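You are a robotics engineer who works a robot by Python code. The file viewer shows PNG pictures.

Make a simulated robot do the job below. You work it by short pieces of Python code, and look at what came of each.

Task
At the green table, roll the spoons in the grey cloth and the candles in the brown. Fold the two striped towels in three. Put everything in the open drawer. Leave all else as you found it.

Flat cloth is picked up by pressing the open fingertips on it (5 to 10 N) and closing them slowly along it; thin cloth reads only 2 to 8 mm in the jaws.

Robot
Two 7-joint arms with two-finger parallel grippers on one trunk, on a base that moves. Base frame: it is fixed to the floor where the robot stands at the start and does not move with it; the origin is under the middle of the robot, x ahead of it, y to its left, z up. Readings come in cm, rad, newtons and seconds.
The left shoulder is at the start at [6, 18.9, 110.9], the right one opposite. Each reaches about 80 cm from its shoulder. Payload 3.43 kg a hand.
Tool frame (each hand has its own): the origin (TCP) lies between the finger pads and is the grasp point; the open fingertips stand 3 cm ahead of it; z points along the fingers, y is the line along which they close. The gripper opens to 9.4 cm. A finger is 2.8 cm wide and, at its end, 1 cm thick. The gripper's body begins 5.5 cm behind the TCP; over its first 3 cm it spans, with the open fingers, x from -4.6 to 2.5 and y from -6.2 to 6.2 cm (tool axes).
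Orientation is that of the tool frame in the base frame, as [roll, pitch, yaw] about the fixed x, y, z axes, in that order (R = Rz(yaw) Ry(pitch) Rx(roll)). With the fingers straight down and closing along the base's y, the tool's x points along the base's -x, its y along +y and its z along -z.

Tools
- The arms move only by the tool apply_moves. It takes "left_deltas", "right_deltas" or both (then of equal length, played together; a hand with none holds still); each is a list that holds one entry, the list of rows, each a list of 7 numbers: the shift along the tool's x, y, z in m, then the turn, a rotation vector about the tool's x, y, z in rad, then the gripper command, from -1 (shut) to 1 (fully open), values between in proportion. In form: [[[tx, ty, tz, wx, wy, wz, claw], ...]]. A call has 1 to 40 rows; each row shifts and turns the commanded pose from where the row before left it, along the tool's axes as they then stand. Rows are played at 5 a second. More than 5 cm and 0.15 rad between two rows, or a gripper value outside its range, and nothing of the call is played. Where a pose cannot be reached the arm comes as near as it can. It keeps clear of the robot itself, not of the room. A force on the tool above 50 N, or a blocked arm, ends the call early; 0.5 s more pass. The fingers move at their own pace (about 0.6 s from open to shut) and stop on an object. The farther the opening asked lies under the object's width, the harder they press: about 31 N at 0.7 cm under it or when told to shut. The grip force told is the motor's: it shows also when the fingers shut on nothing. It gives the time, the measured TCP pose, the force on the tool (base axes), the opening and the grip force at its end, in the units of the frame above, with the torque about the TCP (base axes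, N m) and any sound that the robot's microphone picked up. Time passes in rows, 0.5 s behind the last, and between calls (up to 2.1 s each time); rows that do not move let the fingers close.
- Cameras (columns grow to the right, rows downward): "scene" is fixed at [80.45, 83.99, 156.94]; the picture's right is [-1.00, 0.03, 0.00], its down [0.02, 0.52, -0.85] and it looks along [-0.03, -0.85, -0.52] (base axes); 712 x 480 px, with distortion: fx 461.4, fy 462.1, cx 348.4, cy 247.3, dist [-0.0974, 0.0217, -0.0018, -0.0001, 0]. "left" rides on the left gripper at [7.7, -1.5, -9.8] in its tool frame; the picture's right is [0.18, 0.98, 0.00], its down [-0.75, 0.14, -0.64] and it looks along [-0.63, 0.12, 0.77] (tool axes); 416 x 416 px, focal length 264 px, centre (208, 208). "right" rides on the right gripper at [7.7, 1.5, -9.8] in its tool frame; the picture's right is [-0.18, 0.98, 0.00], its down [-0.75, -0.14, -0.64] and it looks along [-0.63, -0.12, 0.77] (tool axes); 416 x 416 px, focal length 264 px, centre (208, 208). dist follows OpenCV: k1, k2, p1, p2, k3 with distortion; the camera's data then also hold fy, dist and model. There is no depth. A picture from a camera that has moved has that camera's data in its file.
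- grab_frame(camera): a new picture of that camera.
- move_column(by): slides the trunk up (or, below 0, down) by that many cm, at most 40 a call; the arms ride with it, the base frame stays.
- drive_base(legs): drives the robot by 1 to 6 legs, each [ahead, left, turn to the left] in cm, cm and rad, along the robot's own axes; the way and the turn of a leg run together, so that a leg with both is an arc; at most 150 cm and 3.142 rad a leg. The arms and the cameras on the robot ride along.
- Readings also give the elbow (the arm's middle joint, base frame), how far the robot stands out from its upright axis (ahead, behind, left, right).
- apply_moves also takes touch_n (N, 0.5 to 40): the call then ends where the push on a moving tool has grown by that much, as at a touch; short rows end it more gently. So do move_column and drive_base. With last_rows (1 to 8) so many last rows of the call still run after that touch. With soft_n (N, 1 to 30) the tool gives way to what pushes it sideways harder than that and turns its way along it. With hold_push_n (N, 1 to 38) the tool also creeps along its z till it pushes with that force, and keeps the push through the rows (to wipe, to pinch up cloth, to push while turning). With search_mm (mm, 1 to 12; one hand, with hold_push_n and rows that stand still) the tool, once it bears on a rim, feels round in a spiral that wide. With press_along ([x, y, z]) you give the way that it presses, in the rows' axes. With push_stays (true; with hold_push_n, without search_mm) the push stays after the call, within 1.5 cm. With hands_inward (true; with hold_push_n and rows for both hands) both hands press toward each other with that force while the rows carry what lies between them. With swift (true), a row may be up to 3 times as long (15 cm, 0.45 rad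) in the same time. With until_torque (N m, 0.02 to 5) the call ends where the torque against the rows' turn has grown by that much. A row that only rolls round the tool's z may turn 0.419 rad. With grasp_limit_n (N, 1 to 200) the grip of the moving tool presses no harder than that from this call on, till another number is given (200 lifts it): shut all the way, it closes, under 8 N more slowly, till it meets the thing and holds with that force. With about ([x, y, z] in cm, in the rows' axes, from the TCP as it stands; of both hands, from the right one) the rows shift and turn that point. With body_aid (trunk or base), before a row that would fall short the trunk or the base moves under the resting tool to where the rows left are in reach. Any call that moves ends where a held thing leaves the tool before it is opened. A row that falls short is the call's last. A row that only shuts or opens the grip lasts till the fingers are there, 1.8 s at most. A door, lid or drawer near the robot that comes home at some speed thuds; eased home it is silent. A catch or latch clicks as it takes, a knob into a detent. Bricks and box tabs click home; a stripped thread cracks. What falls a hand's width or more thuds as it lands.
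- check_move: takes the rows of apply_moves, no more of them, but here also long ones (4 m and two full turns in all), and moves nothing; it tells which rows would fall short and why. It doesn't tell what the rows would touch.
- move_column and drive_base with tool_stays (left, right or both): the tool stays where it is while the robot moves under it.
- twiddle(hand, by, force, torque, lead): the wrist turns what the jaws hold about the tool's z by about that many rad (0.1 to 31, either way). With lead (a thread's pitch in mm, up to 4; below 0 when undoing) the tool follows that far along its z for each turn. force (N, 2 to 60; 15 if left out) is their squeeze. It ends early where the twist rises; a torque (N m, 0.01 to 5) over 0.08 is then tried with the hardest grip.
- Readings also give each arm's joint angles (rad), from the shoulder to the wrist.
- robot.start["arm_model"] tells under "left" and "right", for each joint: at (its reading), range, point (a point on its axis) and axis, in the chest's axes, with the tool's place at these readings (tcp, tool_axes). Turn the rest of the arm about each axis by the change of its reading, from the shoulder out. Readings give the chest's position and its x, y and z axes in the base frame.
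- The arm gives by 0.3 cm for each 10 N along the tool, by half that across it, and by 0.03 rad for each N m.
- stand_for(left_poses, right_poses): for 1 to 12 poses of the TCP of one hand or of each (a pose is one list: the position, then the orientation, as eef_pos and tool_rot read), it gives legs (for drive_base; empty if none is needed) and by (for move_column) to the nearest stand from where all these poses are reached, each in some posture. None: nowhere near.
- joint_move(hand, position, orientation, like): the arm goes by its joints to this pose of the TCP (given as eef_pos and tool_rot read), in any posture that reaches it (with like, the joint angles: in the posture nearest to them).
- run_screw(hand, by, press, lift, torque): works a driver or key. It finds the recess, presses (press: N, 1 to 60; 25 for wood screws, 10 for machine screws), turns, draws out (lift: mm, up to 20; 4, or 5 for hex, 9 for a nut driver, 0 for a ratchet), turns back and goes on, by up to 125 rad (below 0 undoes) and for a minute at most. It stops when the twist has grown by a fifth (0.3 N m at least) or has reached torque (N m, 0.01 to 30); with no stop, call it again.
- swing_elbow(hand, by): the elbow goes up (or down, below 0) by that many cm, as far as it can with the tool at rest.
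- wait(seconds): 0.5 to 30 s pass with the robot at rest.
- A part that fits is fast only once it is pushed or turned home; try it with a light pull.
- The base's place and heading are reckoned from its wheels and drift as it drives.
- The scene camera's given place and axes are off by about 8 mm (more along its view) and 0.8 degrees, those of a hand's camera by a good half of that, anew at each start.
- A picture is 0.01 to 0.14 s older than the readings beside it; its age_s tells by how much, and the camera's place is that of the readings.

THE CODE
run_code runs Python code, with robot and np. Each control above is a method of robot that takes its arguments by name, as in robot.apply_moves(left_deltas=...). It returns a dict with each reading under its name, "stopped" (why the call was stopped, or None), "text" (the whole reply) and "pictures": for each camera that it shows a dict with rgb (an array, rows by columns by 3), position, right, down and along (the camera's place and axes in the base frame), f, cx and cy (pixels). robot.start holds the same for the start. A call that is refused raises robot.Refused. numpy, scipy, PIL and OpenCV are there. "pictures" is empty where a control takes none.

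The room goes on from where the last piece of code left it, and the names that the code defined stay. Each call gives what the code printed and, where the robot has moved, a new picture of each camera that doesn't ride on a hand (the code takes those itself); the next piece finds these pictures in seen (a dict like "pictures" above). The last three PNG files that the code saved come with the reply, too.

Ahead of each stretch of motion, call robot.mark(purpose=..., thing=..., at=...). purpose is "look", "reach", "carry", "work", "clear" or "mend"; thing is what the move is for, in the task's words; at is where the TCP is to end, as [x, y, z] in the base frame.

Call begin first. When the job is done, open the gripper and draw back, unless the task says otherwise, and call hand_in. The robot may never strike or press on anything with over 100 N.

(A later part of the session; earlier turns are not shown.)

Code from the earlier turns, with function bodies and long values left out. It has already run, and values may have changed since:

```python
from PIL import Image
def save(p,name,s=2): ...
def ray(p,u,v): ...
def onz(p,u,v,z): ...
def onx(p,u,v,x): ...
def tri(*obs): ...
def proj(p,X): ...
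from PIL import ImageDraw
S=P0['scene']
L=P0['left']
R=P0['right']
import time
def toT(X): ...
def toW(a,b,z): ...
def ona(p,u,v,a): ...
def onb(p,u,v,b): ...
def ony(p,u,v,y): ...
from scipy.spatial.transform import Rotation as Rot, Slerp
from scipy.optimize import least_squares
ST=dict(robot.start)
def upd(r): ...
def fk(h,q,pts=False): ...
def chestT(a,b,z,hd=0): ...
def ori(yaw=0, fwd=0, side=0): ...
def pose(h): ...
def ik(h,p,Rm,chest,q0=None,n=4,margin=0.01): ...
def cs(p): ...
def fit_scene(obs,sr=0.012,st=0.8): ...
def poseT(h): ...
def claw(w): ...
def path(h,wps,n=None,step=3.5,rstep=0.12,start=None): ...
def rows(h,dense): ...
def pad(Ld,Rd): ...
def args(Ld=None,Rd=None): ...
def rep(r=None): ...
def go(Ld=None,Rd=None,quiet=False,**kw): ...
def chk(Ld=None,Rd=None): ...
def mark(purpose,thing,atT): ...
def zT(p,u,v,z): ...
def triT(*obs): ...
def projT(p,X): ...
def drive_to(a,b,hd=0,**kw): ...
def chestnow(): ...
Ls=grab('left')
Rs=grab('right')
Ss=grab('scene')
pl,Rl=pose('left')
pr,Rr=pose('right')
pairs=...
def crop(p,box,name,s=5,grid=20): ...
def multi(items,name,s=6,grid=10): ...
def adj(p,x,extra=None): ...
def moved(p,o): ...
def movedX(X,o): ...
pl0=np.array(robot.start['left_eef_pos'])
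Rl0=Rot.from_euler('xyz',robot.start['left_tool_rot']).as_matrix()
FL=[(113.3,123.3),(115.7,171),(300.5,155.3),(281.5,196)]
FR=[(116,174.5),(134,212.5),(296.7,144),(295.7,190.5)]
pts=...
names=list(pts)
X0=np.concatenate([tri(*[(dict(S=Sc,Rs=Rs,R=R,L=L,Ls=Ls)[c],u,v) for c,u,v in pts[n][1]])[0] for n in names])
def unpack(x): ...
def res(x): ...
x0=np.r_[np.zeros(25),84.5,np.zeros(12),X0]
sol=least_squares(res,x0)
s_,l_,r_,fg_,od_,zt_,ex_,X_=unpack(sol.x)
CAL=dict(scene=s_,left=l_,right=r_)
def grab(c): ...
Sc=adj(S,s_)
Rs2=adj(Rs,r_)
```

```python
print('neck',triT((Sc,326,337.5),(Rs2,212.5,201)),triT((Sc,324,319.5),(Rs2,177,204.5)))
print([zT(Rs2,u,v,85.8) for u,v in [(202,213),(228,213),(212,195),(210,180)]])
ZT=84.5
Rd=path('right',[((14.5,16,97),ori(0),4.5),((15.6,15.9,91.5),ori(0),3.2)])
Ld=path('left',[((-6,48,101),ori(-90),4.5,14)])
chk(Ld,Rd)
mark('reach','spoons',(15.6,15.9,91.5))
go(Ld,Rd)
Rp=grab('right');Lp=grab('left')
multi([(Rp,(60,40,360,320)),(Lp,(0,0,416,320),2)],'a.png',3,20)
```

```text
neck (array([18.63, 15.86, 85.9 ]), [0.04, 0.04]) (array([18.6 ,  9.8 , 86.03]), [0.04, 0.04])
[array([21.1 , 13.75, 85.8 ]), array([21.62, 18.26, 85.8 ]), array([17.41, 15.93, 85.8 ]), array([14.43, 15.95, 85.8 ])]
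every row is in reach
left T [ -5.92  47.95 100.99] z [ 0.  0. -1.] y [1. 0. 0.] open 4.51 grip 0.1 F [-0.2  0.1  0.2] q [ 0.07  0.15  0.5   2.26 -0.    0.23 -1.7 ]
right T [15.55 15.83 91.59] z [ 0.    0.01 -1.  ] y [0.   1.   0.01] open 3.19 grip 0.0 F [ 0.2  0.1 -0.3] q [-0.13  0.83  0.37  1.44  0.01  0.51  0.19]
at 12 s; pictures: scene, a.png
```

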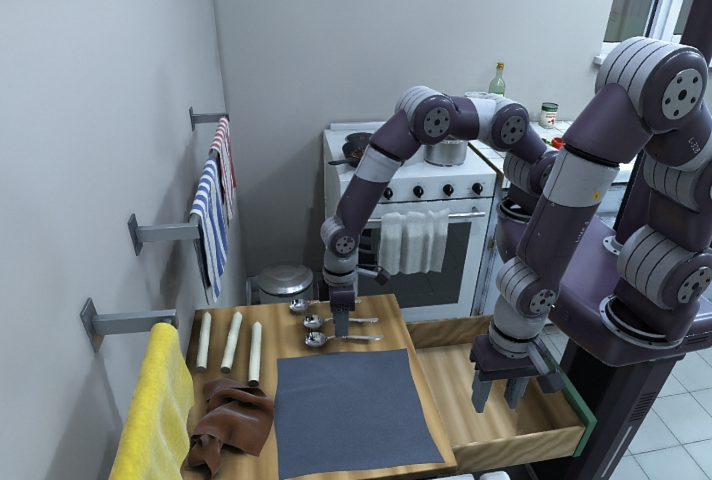

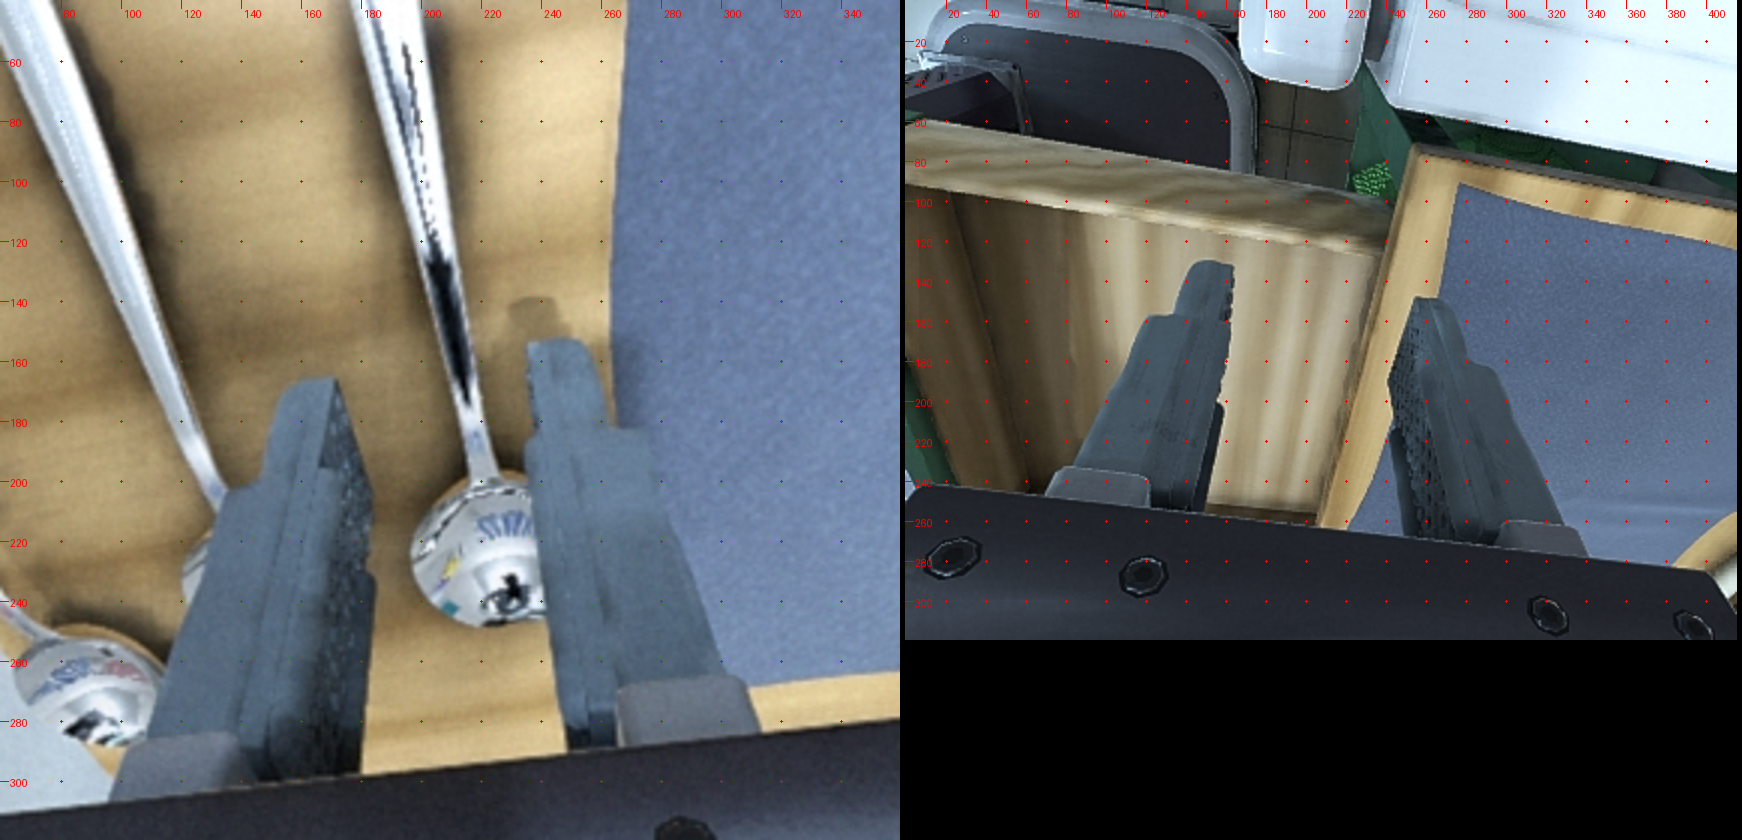

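```python
print(zT(Rp,220.5,197,85.9),zT(Rp,194,60,85.2),zT(Rp,206,135,85.7),triT((Rp,220.5,198),(Rs2,212.5,201),(Sc,326,337.5)))
mark('reach','spoons',(15.7,15.9,87.8))
r=go(Rd=path('right',[((15.7,15.9,88.6),ori(0),None,2),((15.7,15.9,86.9),None,None,6)]),touch_n=3)
print(r['text'][-600:])
```

```text
[18.77 16.18 85.9 ] [10.11 16.15 85.2 ] [14.1  16.03 85.7 ] (array([18.63, 16.02, 86.05]), [0.18, 0.18, 0.04])
STOPPED stopped in row 6 (right hand): the force on the tool changed by as much as was asked; the commanded pose now lies on the row's line, as far along as the tool got
left T [ -5.9   47.95 100.99] z [ 0.  0. -1.] y [1. 0. 0.] open 4.51 grip 0.0 F [-0.2  0.  -0.1] q [ 0.07  0.15  0.5   2.26 -0.    0.23 -1.7 ]
right T [15.65 15.94 88.07] z [-0. -0. -1.] y [ 0.  1. -0.] open 3.19 grip 0.0 F [-0.2  0.3  0. ] q [-0.14  0.92  0.38  1.37 -0.01  0.47  0.22]
p_force: 0.0
right_joint angles: [-0.141, 0.923, 0.379, 1.374, -0.007, 0.468, 0.215]
right_elbow: [64.71, 2.29, 131.29]
right joints allow a turn about the tool's z of: [2.793, -3.142]
trunk travel left (down, up): [-78.0, 21.0]
robot x, y, heading: [28.23, 11.42, 0.161]
stands out: [54.0, 25.0, 31.0, 26.0]
chest position: [28.28, 11.22, 120.77]
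chest axes: [[0.9863, 0.1648, -0.0018], [-0.1648, 0.9863, -0.0003], [0.0017, 0.0006, 1.0]]
stopped in row 6 (right hand): the force on the tool changed by as much as was asked; the commanded pose now lies on the row's line, as far along as the tool got
at 15 s; pictures: scene
```

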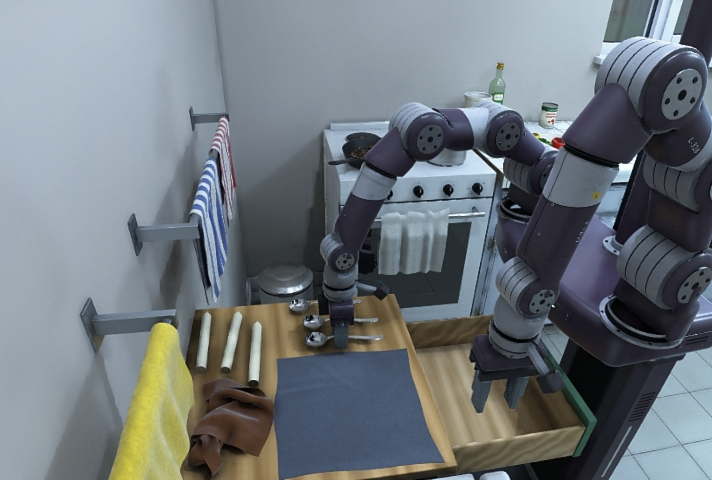

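```python
t0=time.time()
go(Rd=path('right',[((15.7,16.0,88.3),ori(0),1.6,2),(None,None,0,1),(None,None,0,1)]))
Rp1=grab('right')
if ST['right_opening']>0.3:
    mark('carry','spoons',(10.5,35.2,90))
    go(Rd=path('right',[((15.5,17,92),ori(5),None,2),((11,32,93),ori(80),None,10),((10.5,35.2,90.2),ori(90),None,3)]))
Rp=grab('right');Lp=grab('left');Sp=grab('scene')
multi([(Rp1,(100,0,320,300),2),(Rp,(0,0,416,320),2),(Lp,(200,60,416,320),2)],'a.png',3,20)
print(time.time()-t0)
```

```text
left T [ -5.91  47.95 100.99] z [ 0.  0. -1.] y [1. 0. 0.] open 4.51 grip 0.1 F [-0.1  0.  -0.1] q [ 0.07  0.15  0.5   2.26 -0.    0.23 -1.7 ]
right T [15.73 16.02 88.28] z [-0.   -0.01 -1.  ] y [-0.01  1.   -0.01] open 0.53 grip 31.4 F [-0.1  0.3 -0.1] q [-0.14  0.92  0.38  1.37 -0.01  0.48  0.21]
left T [ -5.95  48.04 100.96] z [ 0.  0. -1.] y [1. 0. 0.] open 4.51 grip 0.0 F [-0.1 -0.1  0.1] q [ 0.07  0.15  0.5   2.26 -0.    0.23 -1.7 ]
right T [10.54 35.16 90.28] z [ 0.  0. -1.] y [-1.  0. -0.] open 0.53 grip 30.8 F [ 0.   0.4 -0.2] q [-0.57  0.95  0.33  1.27  0.    0.59 -0.94]
8.367762327194214
at 20 s; pictures: scene, a.png
```

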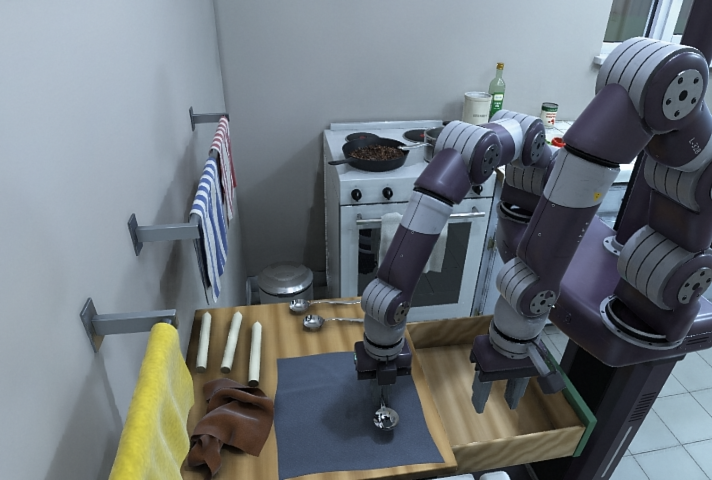

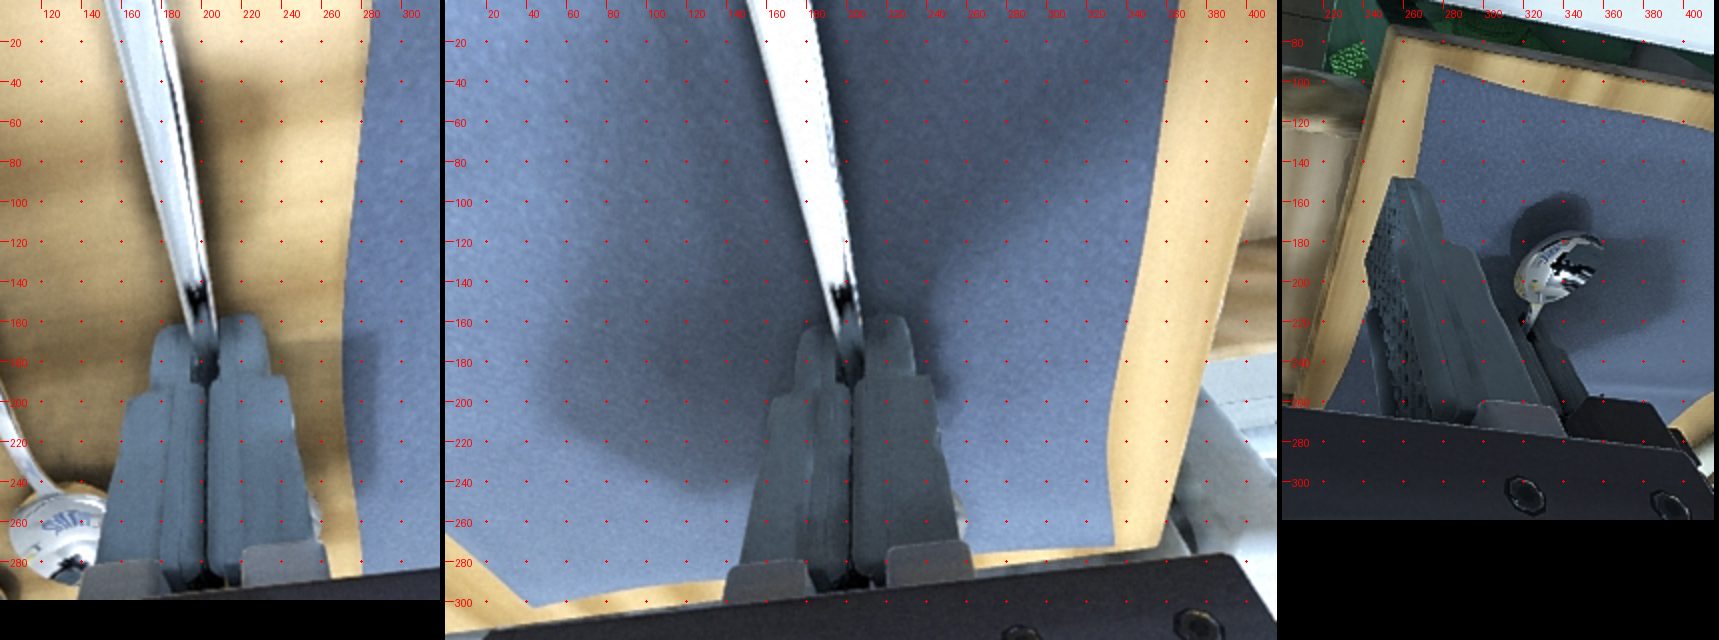

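```python
go(Rd=path('right',[((10.6,35.2,88.55),ori(90),None,3),(None,None,2.6,2)]),quiet=True)
mark('reach','spoons',(15.7,9.9,88.3))
go(Rd=path('right',[((10.6,35.2,92),None,None,2),((11.5,31,94),ori(75),3.0,3),((15.7,11,92.5),ori(4),None,10),((15.7,9.9,90.8),ori(0.5),None,2)]))
Rp=grab('right');Lp=grab('left');Sp=grab('scene')
multi([(Rp,(60,0,360,320),3),(Lp,(230,120,416,320),3),(Sp,(340,340,440,460),5)],'a.png',3,20)
```

```text
left T [ -5.95  47.92 100.98] z [ 0.  0. -1.] y [1. 0. 0.] open 4.51 grip 0.1 F [0.  0.1 0.1] q [ 0.07  0.15  0.5   2.26 -0.    0.23 -1.7 ]
right T [15.61  9.91 90.82] z [ 0.01 -0.   -1.  ] y [-0.01  1.   -0.  ] open 2.94 grip 0.1 F [ 0.1  0.2 -0.1] q [-0.    0.81  0.42  1.44 -0.01  0.47  0.07]
at 26 s; pictures: scene, a.png
```

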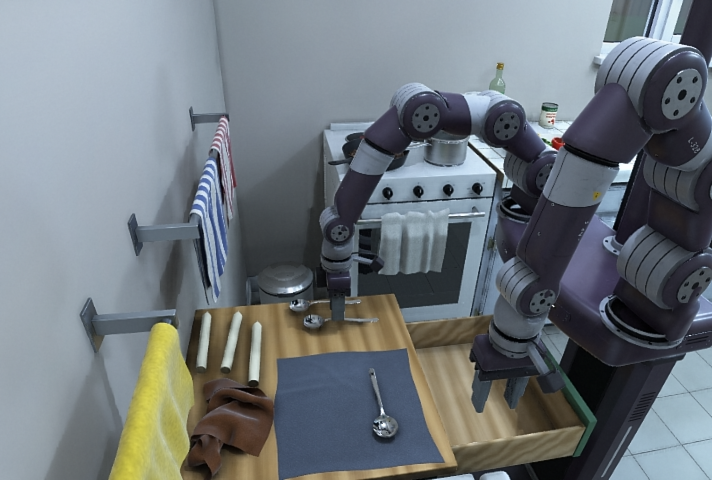

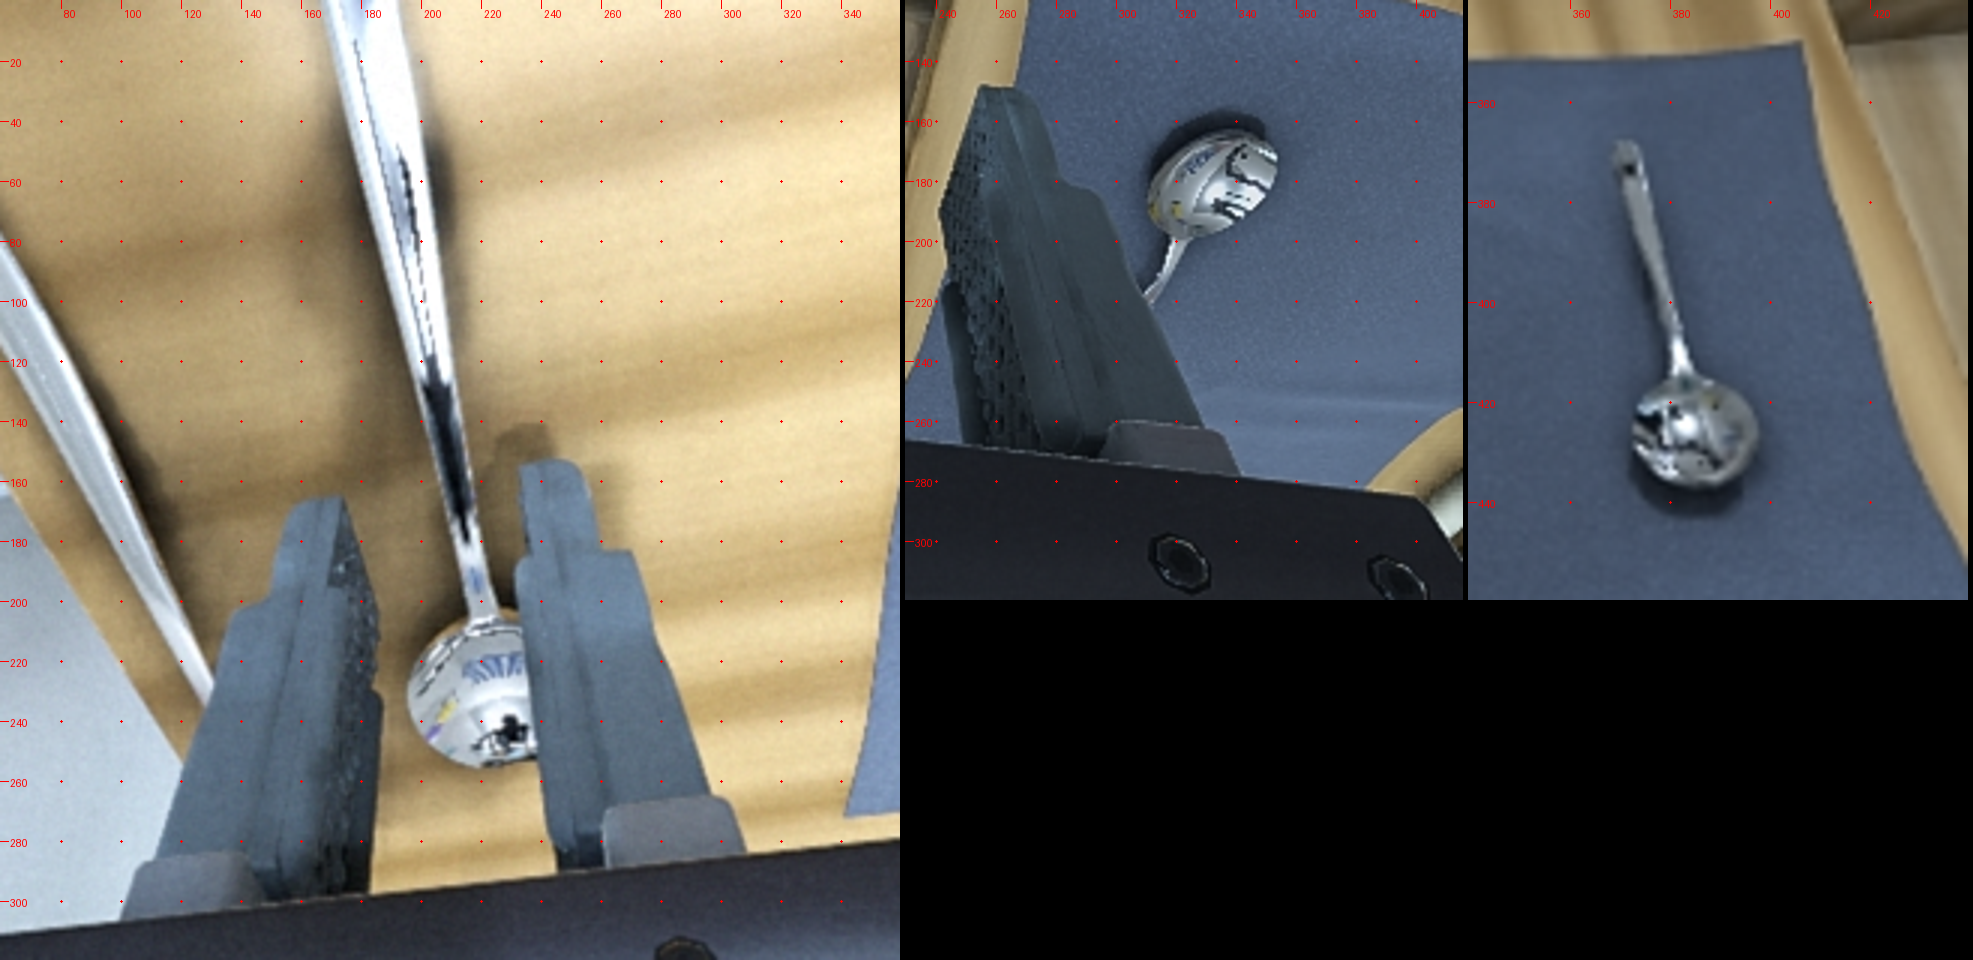

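```python
print(zT(Rp,220.5,205,85.9),zT(Rp,192,60,85.2),zT(Rp,205,135,85.7))
n2=zT(Rp,220.5,205,85.9)
ga=15.73+(n2[0]-18.77)
go(Rd=path('right',[((ga,10.0,88.45),ori(0.5),None,3),(None,None,1.4,1),(None,None,0,1),(None,None,0,1)]),quiet=True)
print(ST['right_opening'])
if ST['right_opening']>0.3:
    mark('carry','spoons',(10.6,35.2,89))
    go(Rd=path('right',[((15.5,11,92.5),ori(5),None,2),((11,32,94),ori(80),None,10),((10.6,35.2,91),ori(90),None,3)]))
Rp=grab('right');Lp=grab('left');Sp=grab('scene')
multi([(Rp,(60,0,360,320),3),(Lp,(230,120,416,320),3),(Sp,(340,340,440,460),5)],'a.png',3,20)
```

```text
[18.95 10.21 85.9 ] [10.03 10.1  85.2 ] [13.82 10.07 85.7 ]
0.53
left T [ -5.96  48.01 100.97] z [ 0.  0. -1.] y [1. 0. 0.] open 4.51 grip 0.0 F [0.1 0.2 0.1] q [ 0.07  0.15  0.5   2.26 -0.    0.23 -1.7 ]
right T [10.63 35.27 90.96] z [ 0.01 -0.   -1.  ] y [-1.    0.   -0.01] open 0.53 grip 31.2 F [-0.1  0.2 -0.3] q [-0.57  0.93  0.35  1.25 -0.01  0.61 -0.92]
at 32 s; pictures: scene, a.png
```

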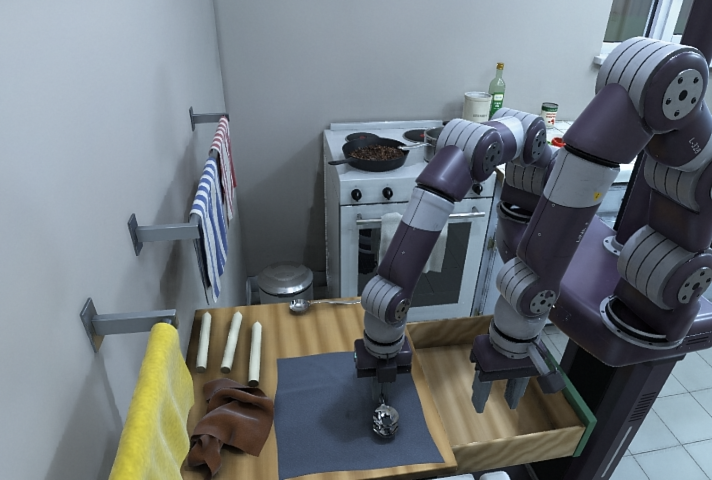

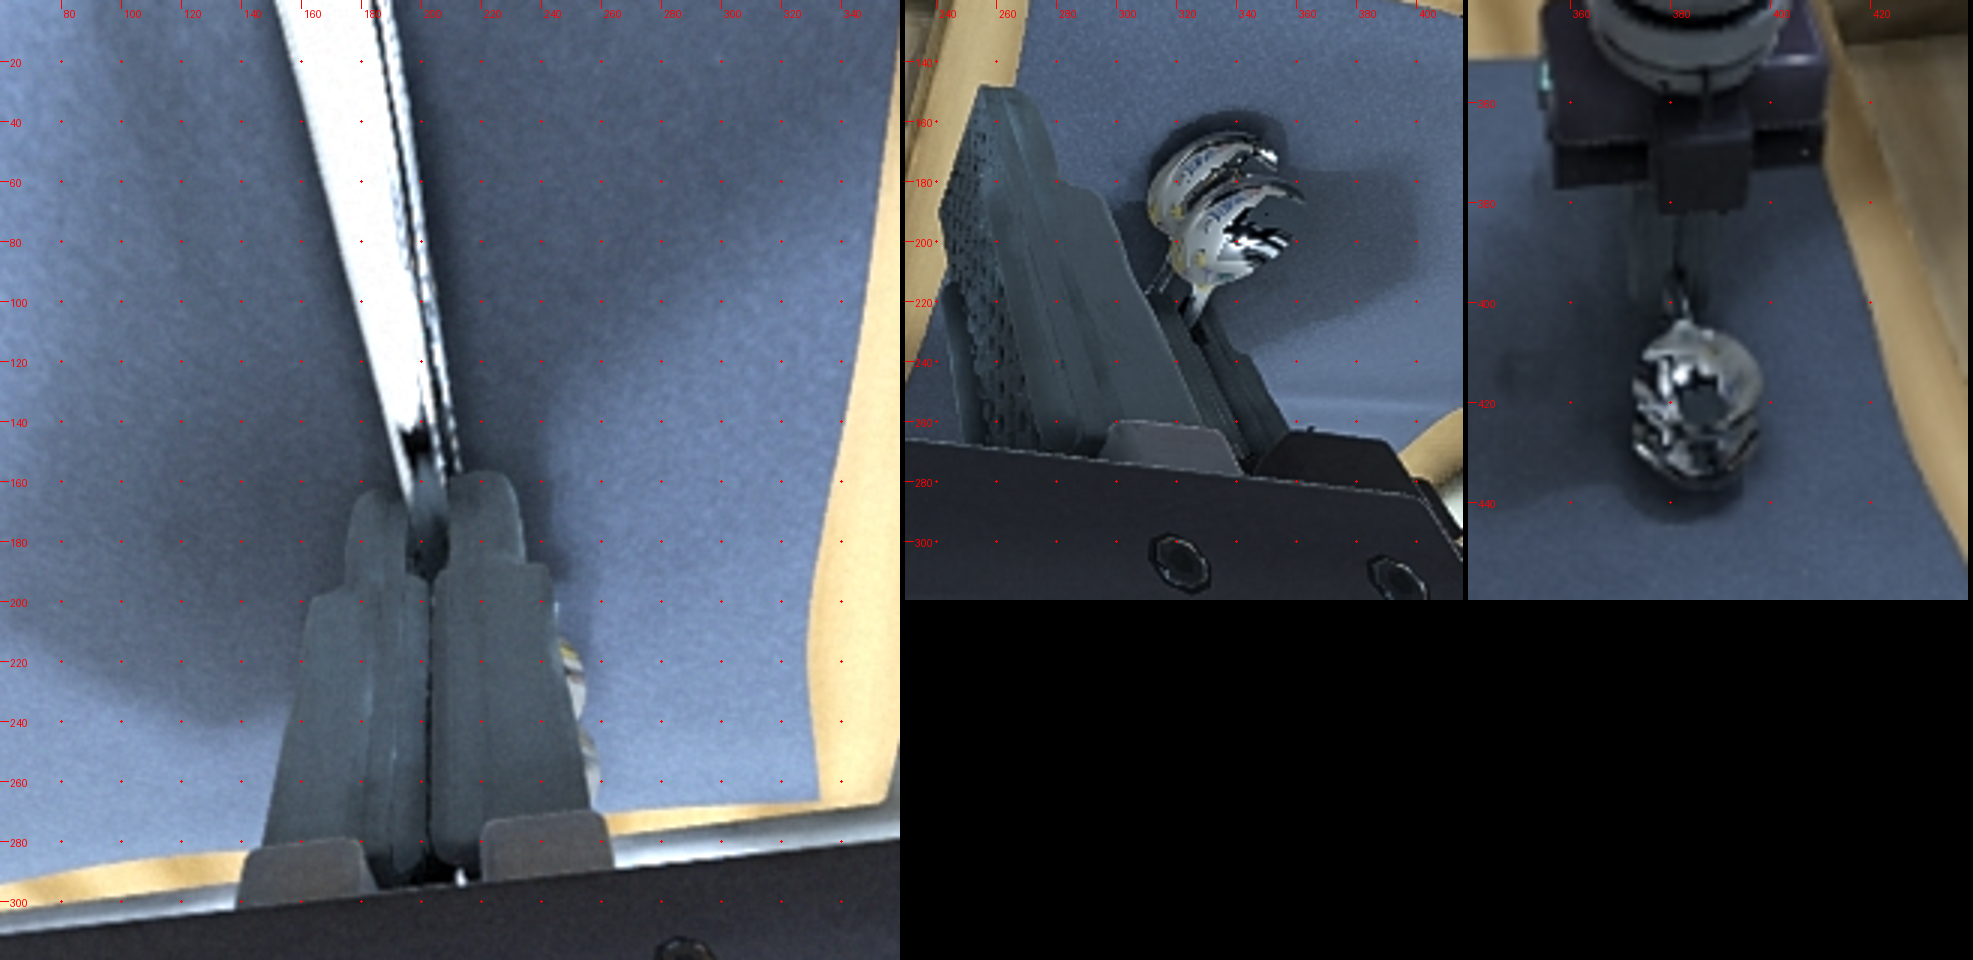

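```python
go(Rd=path('right',[((10.6,35.25,89.9),ori(90),None,2),((10.6,35.25,88.9),None,None,4)]),touch_n=1.0)
p,_=poseT('right')
go(Rd=path('right',[(None,None,2.6,2)]),quiet=True)
mark('reach','spoons',(19,2.8,88.4))
go(Rd=path('right',[((10.6,35.2,92.5),None,None,2),((11.5,31,94),ori(77),3.0,3),((18.6,4.5,92.5),ori(8),None,10),((18.9,2.9,90.8),ori(4.5),None,2)]))
Rp=grab('right');Lp=grab('left');Sp=grab('scene')
multi([(Rp,(60,0,360,320),3),(Lp,(230,120,416,320),3),(Sp,(340,340,440,460),5)],'a.png',3,20)
```

```text
STOPPED stopped in row 4 (right hand): the force on the tool changed by as much as was asked; the commanded pose now lies on the row's line, as far along as the tool got
left T [ -5.94  48.02 100.96] z [ 0.  0. -1.] y [1. 0. 0.] open 4.51 grip 0.1 F [0.1 0.3 0. ] q [ 0.07  0.15  0.5   2.26 -0.    0.23 -1.7 ]
right T [10.6  35.29 89.82] z [-0.01 -0.   -1.  ] y [-1.   -0.01  0.01] open 0.53 grip 31.4 F [ 0.4 -0.   0.4] q [-0.57  0.96  0.35  1.23  0.    0.61 -0.94]
left T [ -5.93  47.9  100.97] z [ 0.  0. -1.] y [1. 0. 0.] open 4.51 grip 0.0 F [0.1 0.1 0. ] q [ 0.07  0.15  0.5   2.27 -0.    0.23 -1.7 ]
right T [18.8   2.81 90.91] z [-0.  0. -1.] y [-0.08  1.    0.  ] open 2.94 grip 0.2 F [0.3 0.3 0. ] q [ 0.15  0.9   0.38  1.28 -0.    0.59 -0.16]
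at 38 s; pictures: scene, a.png
```

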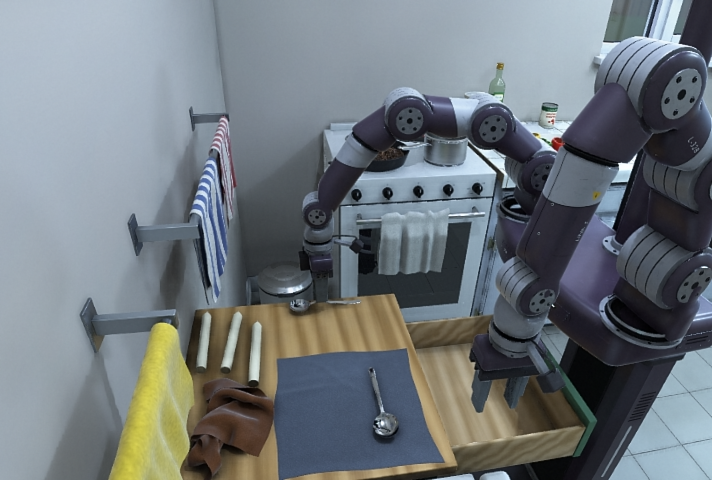

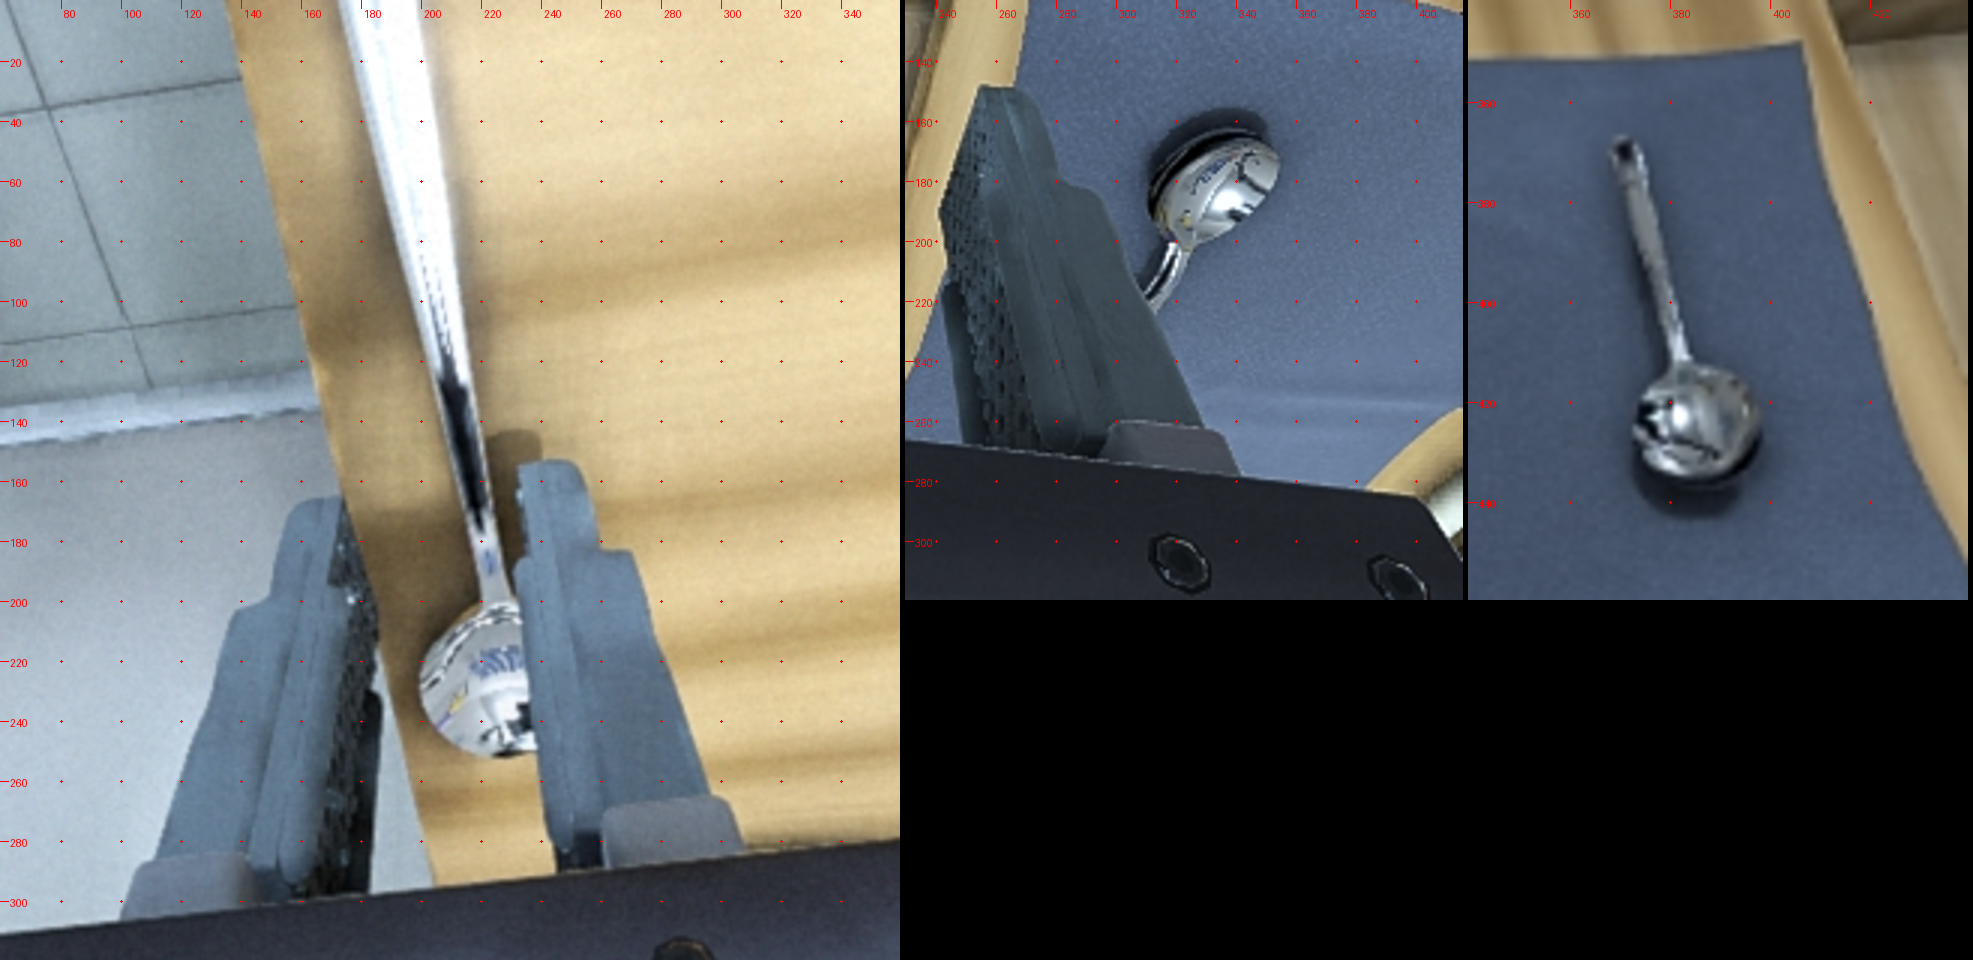

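```python
n3=zT(Rp,225,199.5,85.9);h3=zT(Rp,198.5,60,85.2);print(n3,h3,np.degrees(np.arctan2(n3[1]-h3[1],n3[0]-h3[0])))
yw=np.degrees(np.arctan2(n3[1]-h3[1],n3[0]-h3[0]))-0.3
g=n3[:2]-3.04*np.array([np.cos(np.radians(yw)),np.sin(np.radians(yw))])+[0,-.1]
go(Rd=path('right',[((*g,88.5),ori(yw),None,3),(None,None,1.4,1),(None,None,0,1),(None,None,0,1)]),quiet=True)
print(ST['right_opening'])
if ST['right_opening']>0.3:
    mark('carry','spoons',(10.6,35.2,90))
    go(Rd=path('right',[((18.6,4,92.5),ori(8),None,2),((11.3,32,94.5),ori(82),None,10),((10.6,35.2,91.5),ori(90),None,3)]),quiet=True)
    go(Rd=path('right',[((10.6,35.2,90.0),ori(90),None,5)]),touch_n=1.2)
Rp=grab('right');Lp=grab('left');Sp=grab('scene')
multi([(Rp,(60,0,360,320),3),(Lp,(230,120,416,320),3),(Sp,(340,340,440,460),5)],'a.png',3,20)
```

```text
[21.69  3.71 85.9 ] [13.25  2.96 85.2 ] 5.0781111050642025
0.56
STOPPED stopped in row 5 (right hand): the force on the tool changed by as much as was asked; the commanded pose now lies on the row's line, as far along as the tool got
left T [ -5.94  48.03 100.98] z [ 0.  0. -1.] y [1. 0. 0.] open 4.51 grip 0.1 F [-0.  -0.1  0. ] q [ 0.07  0.15  0.5   2.26 -0.    0.23 -1.7 ]
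right T [10.58 35.21 90.32] z [ 0.  0. -1.] y [-1.  0. -0.] open 0.56 grip 31.0 F [0.5 0.2 0.9] q [-0.57  0.93  0.38  1.22  0.    0.61 -0.93]
at 45 s; pictures: scene, a.png
```

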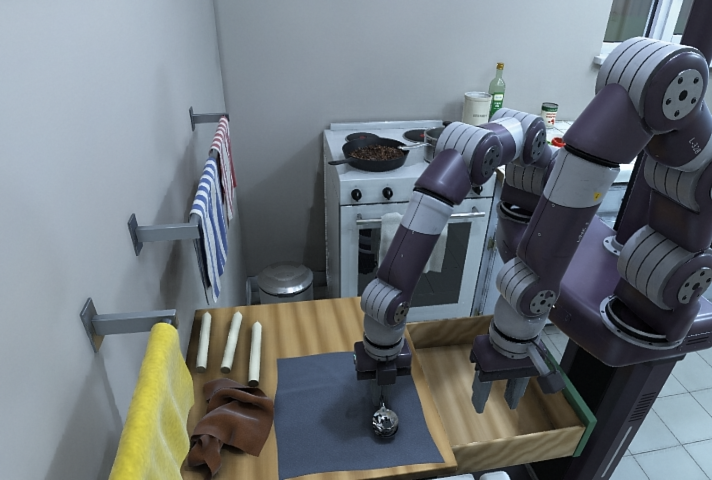

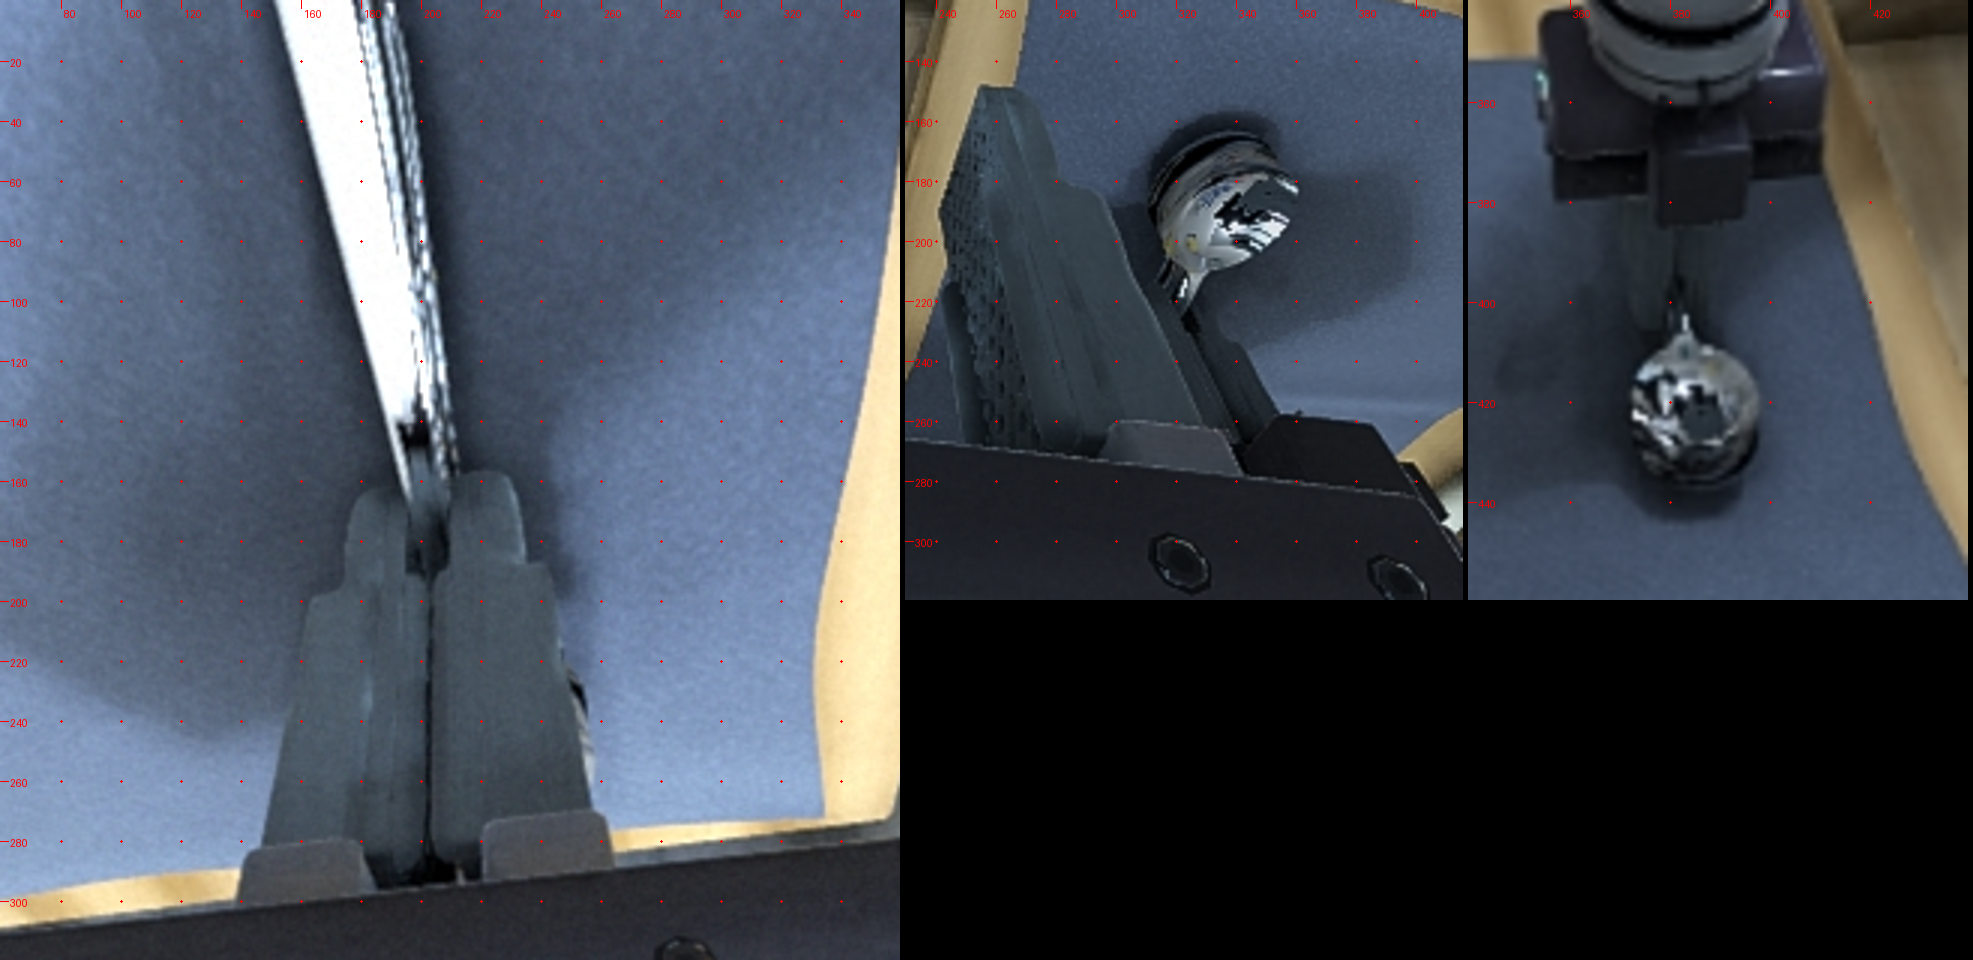

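```python
go(Rd=path('right',[(None,None,2.6,2)]),quiet=True)
mark('reach','grey cloth',(3.9,23.7,88.3))
Rd=path('right',[((10.5,35.2,93),None,None,2),((5,25.5,92.5),ori(90),3.6,4),((3.9,23.7,89.6),ori(90),3.6,2)])
Ld=path('left',[((-3,47.5,98),None,None,2),((3.3,45.3,92.5),ori(-90),3.6,4),((4.0,45,89.6),ori(-90),3.6,2)])
go(Ld,Rd)
Rp=grab('right');Lp=grab('left');Sp=grab('scene')
multi([(Rp,(0,0,416,320),2),(Lp,(0,0,416,320),2)],'a.png',3,20)
```

```text
left T [ 3.9  44.94 89.67] z [ 0. -0. -1.] y [ 1. -0.  0.] open 3.5 grip 0.0 F [0.1 0.1 0.1] q [-0.06  0.65  0.52  1.79  0.01  0.17 -1.59]
right T [ 3.86 23.7  89.62] z [ 0. -0. -1.] y [-1.  0. -0.] open 3.64 grip 0.0 F [0.  0.3 0.3] q [-0.42  0.62  0.62  1.65 -0.01  0.25 -1.08]
at 49 s; pictures: scene, a.png
```

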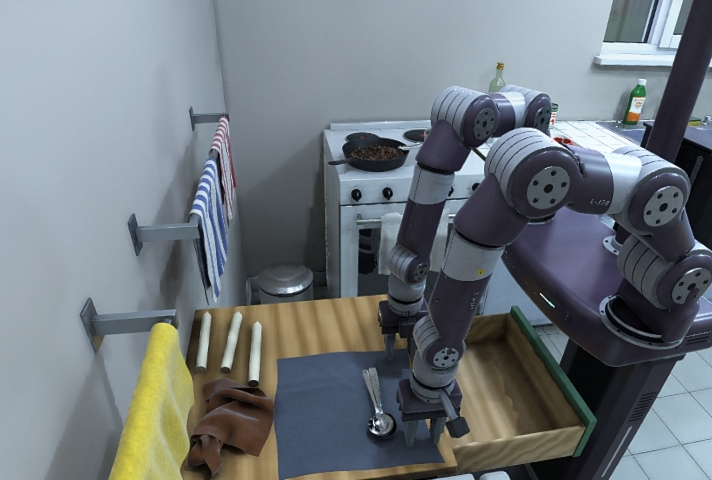

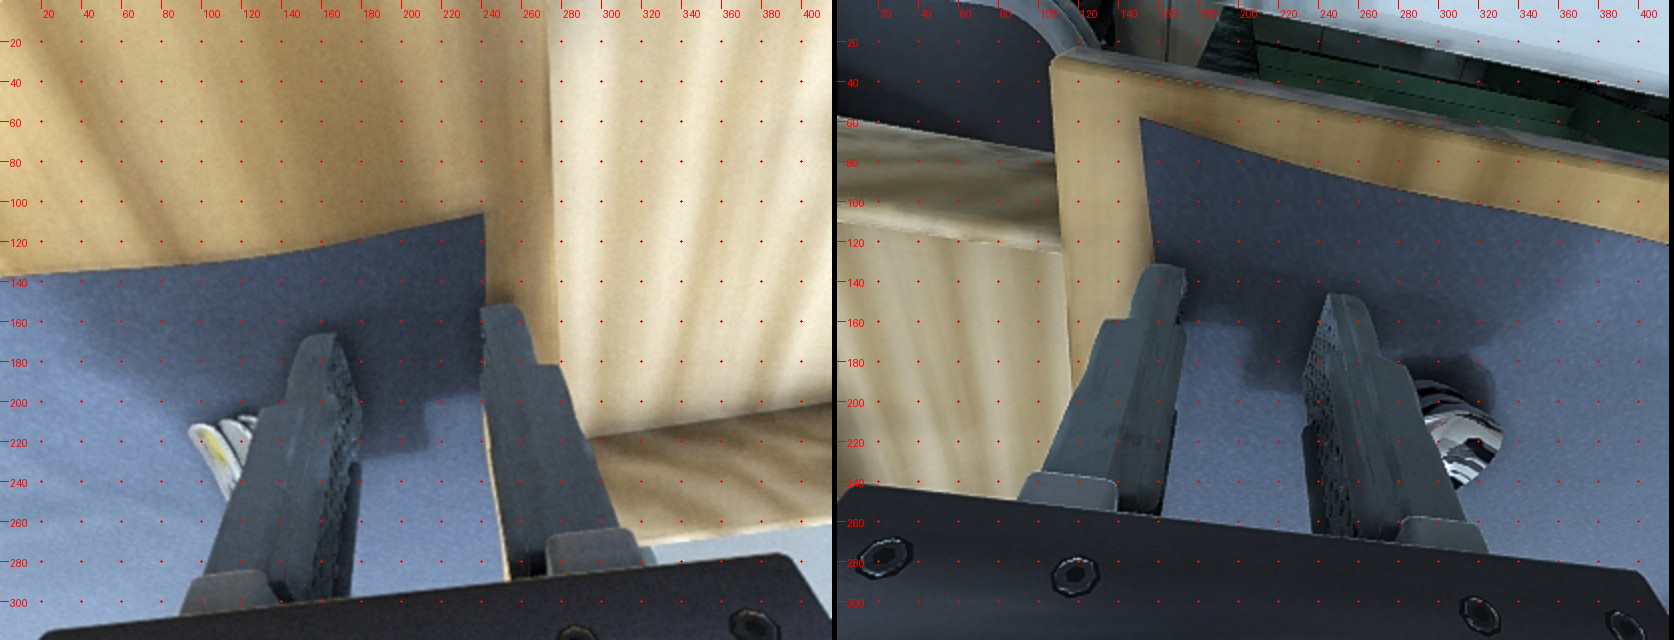

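```python
for z in (84.7,85.1):
    print('R',[zT(Rp,u,v,z) for u,v in [(241,106),(242,150),(245,220),(253,285)]],'edge',zT(Rp,275,120,z))
    print('L',[zT(Lp,u,v,z) for u,v in [(150.5,58),(157,128)]],'corner',zT(Lp,107,33,z))
crop(Sp,(330,340,460,480),'a.png',7,10)
```

```text
R [array([ 1.5 , 20.57, 84.7 ]), array([ 1.71, 23.11, 84.7 ]), array([ 2.06, 28.65, 84.7 ]), array([ 2.1 , 36.68, 84.7 ])] edge [-0.25 21.65 84.7 ]
L [array([ 0.39, 48.84, 84.7 ]), array([ 0.91, 45.33, 84.7 ])] corner [-1.62 49.5  84.7 ]
R [array([ 1.52, 20.43, 85.1 ]), array([ 1.73, 22.9 , 85.1 ]), array([ 2.07, 28.29, 85.1 ]), array([ 2.11, 36.09, 85.1 ])] edge [-0.17 21.48 85.1 ]
L [array([ 0.45, 48.93, 85.1 ]), array([ 0.96, 45.51, 85.1 ])] corner [-1.51 49.57 85.1 ]
at 49 s; pictures: a.png
```

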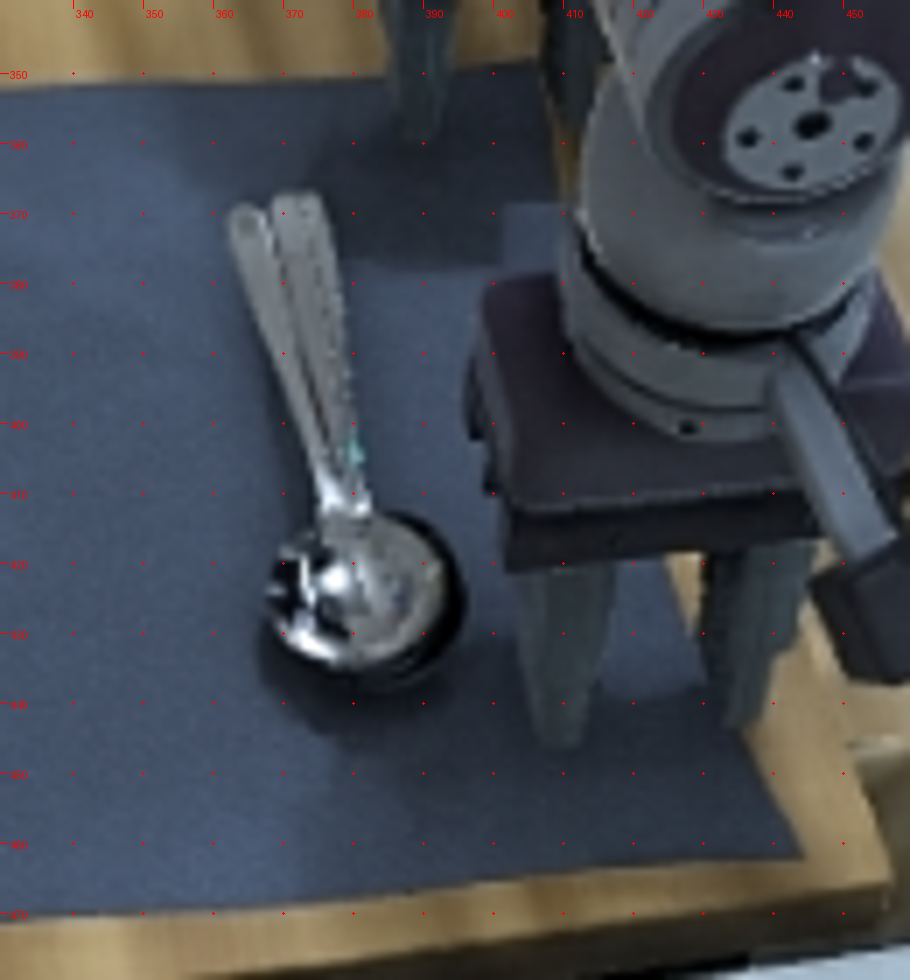

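```python
def pinch(hs,shift=(0,0,0),N=7,still=5,n=8):
    d={}
    for h in hs:
        p,Rm=poseT(h); sh=np.array(shift[h] if isinstance(shift,dict) else shift,float)
        d[h]=path(h,[(None,None,None,still),(p+sh,None,0,n),(None,None,0,2)])
    return go(d.get('left'),d.get('right'),hold_push_n=N)
mark('work','grey cloth',(5.5,23.7,88))
go(path('left',[((3.65,45,88.4),ori(-90),None,2)]),path('right',[((4.45,23.7,88.4),ori(90),None,2)]),quiet=True)
r=pinch(['left','right'],(1.2,0,0))
print(r['text'][-400:])
Rp=grab('right');Lp=grab('left');Sp=grab('scene')
multi([(Rp,(0,0,416,320),2),(Lp,(0,0,416,320),2)],'a.png',3,20)
```

```text
left T [ 4.81 44.97 87.95] z [-0.01  0.   -1.  ] y [ 1.   -0.   -0.01] open 0.17 grip 30.4 F [-0.8  1.5  7.8] q [-0.06  0.73  0.52  1.71 -0.    0.19 -1.58]
right T [ 5.64 23.7  88.17] z [-0.  0. -1.] y [-1. -0.  0.] open 0.64 grip 12.5 F [-1.1  1.5  7.3] q [-0.4   0.7   0.6   1.56  0.01  0.28 -1.12]
9.5, 7.69, 133.8]
left joints allow a turn about the tool's z of: [1.396, -4.538]
right joints allow a turn about the tool's z of: [4.014, -1.745]
trunk travel left (down, up): [-78.0, 21.0]
robot x, y, heading: [28.23, 11.42, 0.161]
stands out: [46.0, 25.0, 27.0, 27.0]
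chest position: [28.16, 11.24, 120.81]
chest axes: [[0.9863, 0.1649, -0.0006], [-0.1649, 0.9863, -0.0005], [0.0005, 0.0006, 1.0]]
at 53 s; pictures: scene, a.png
```

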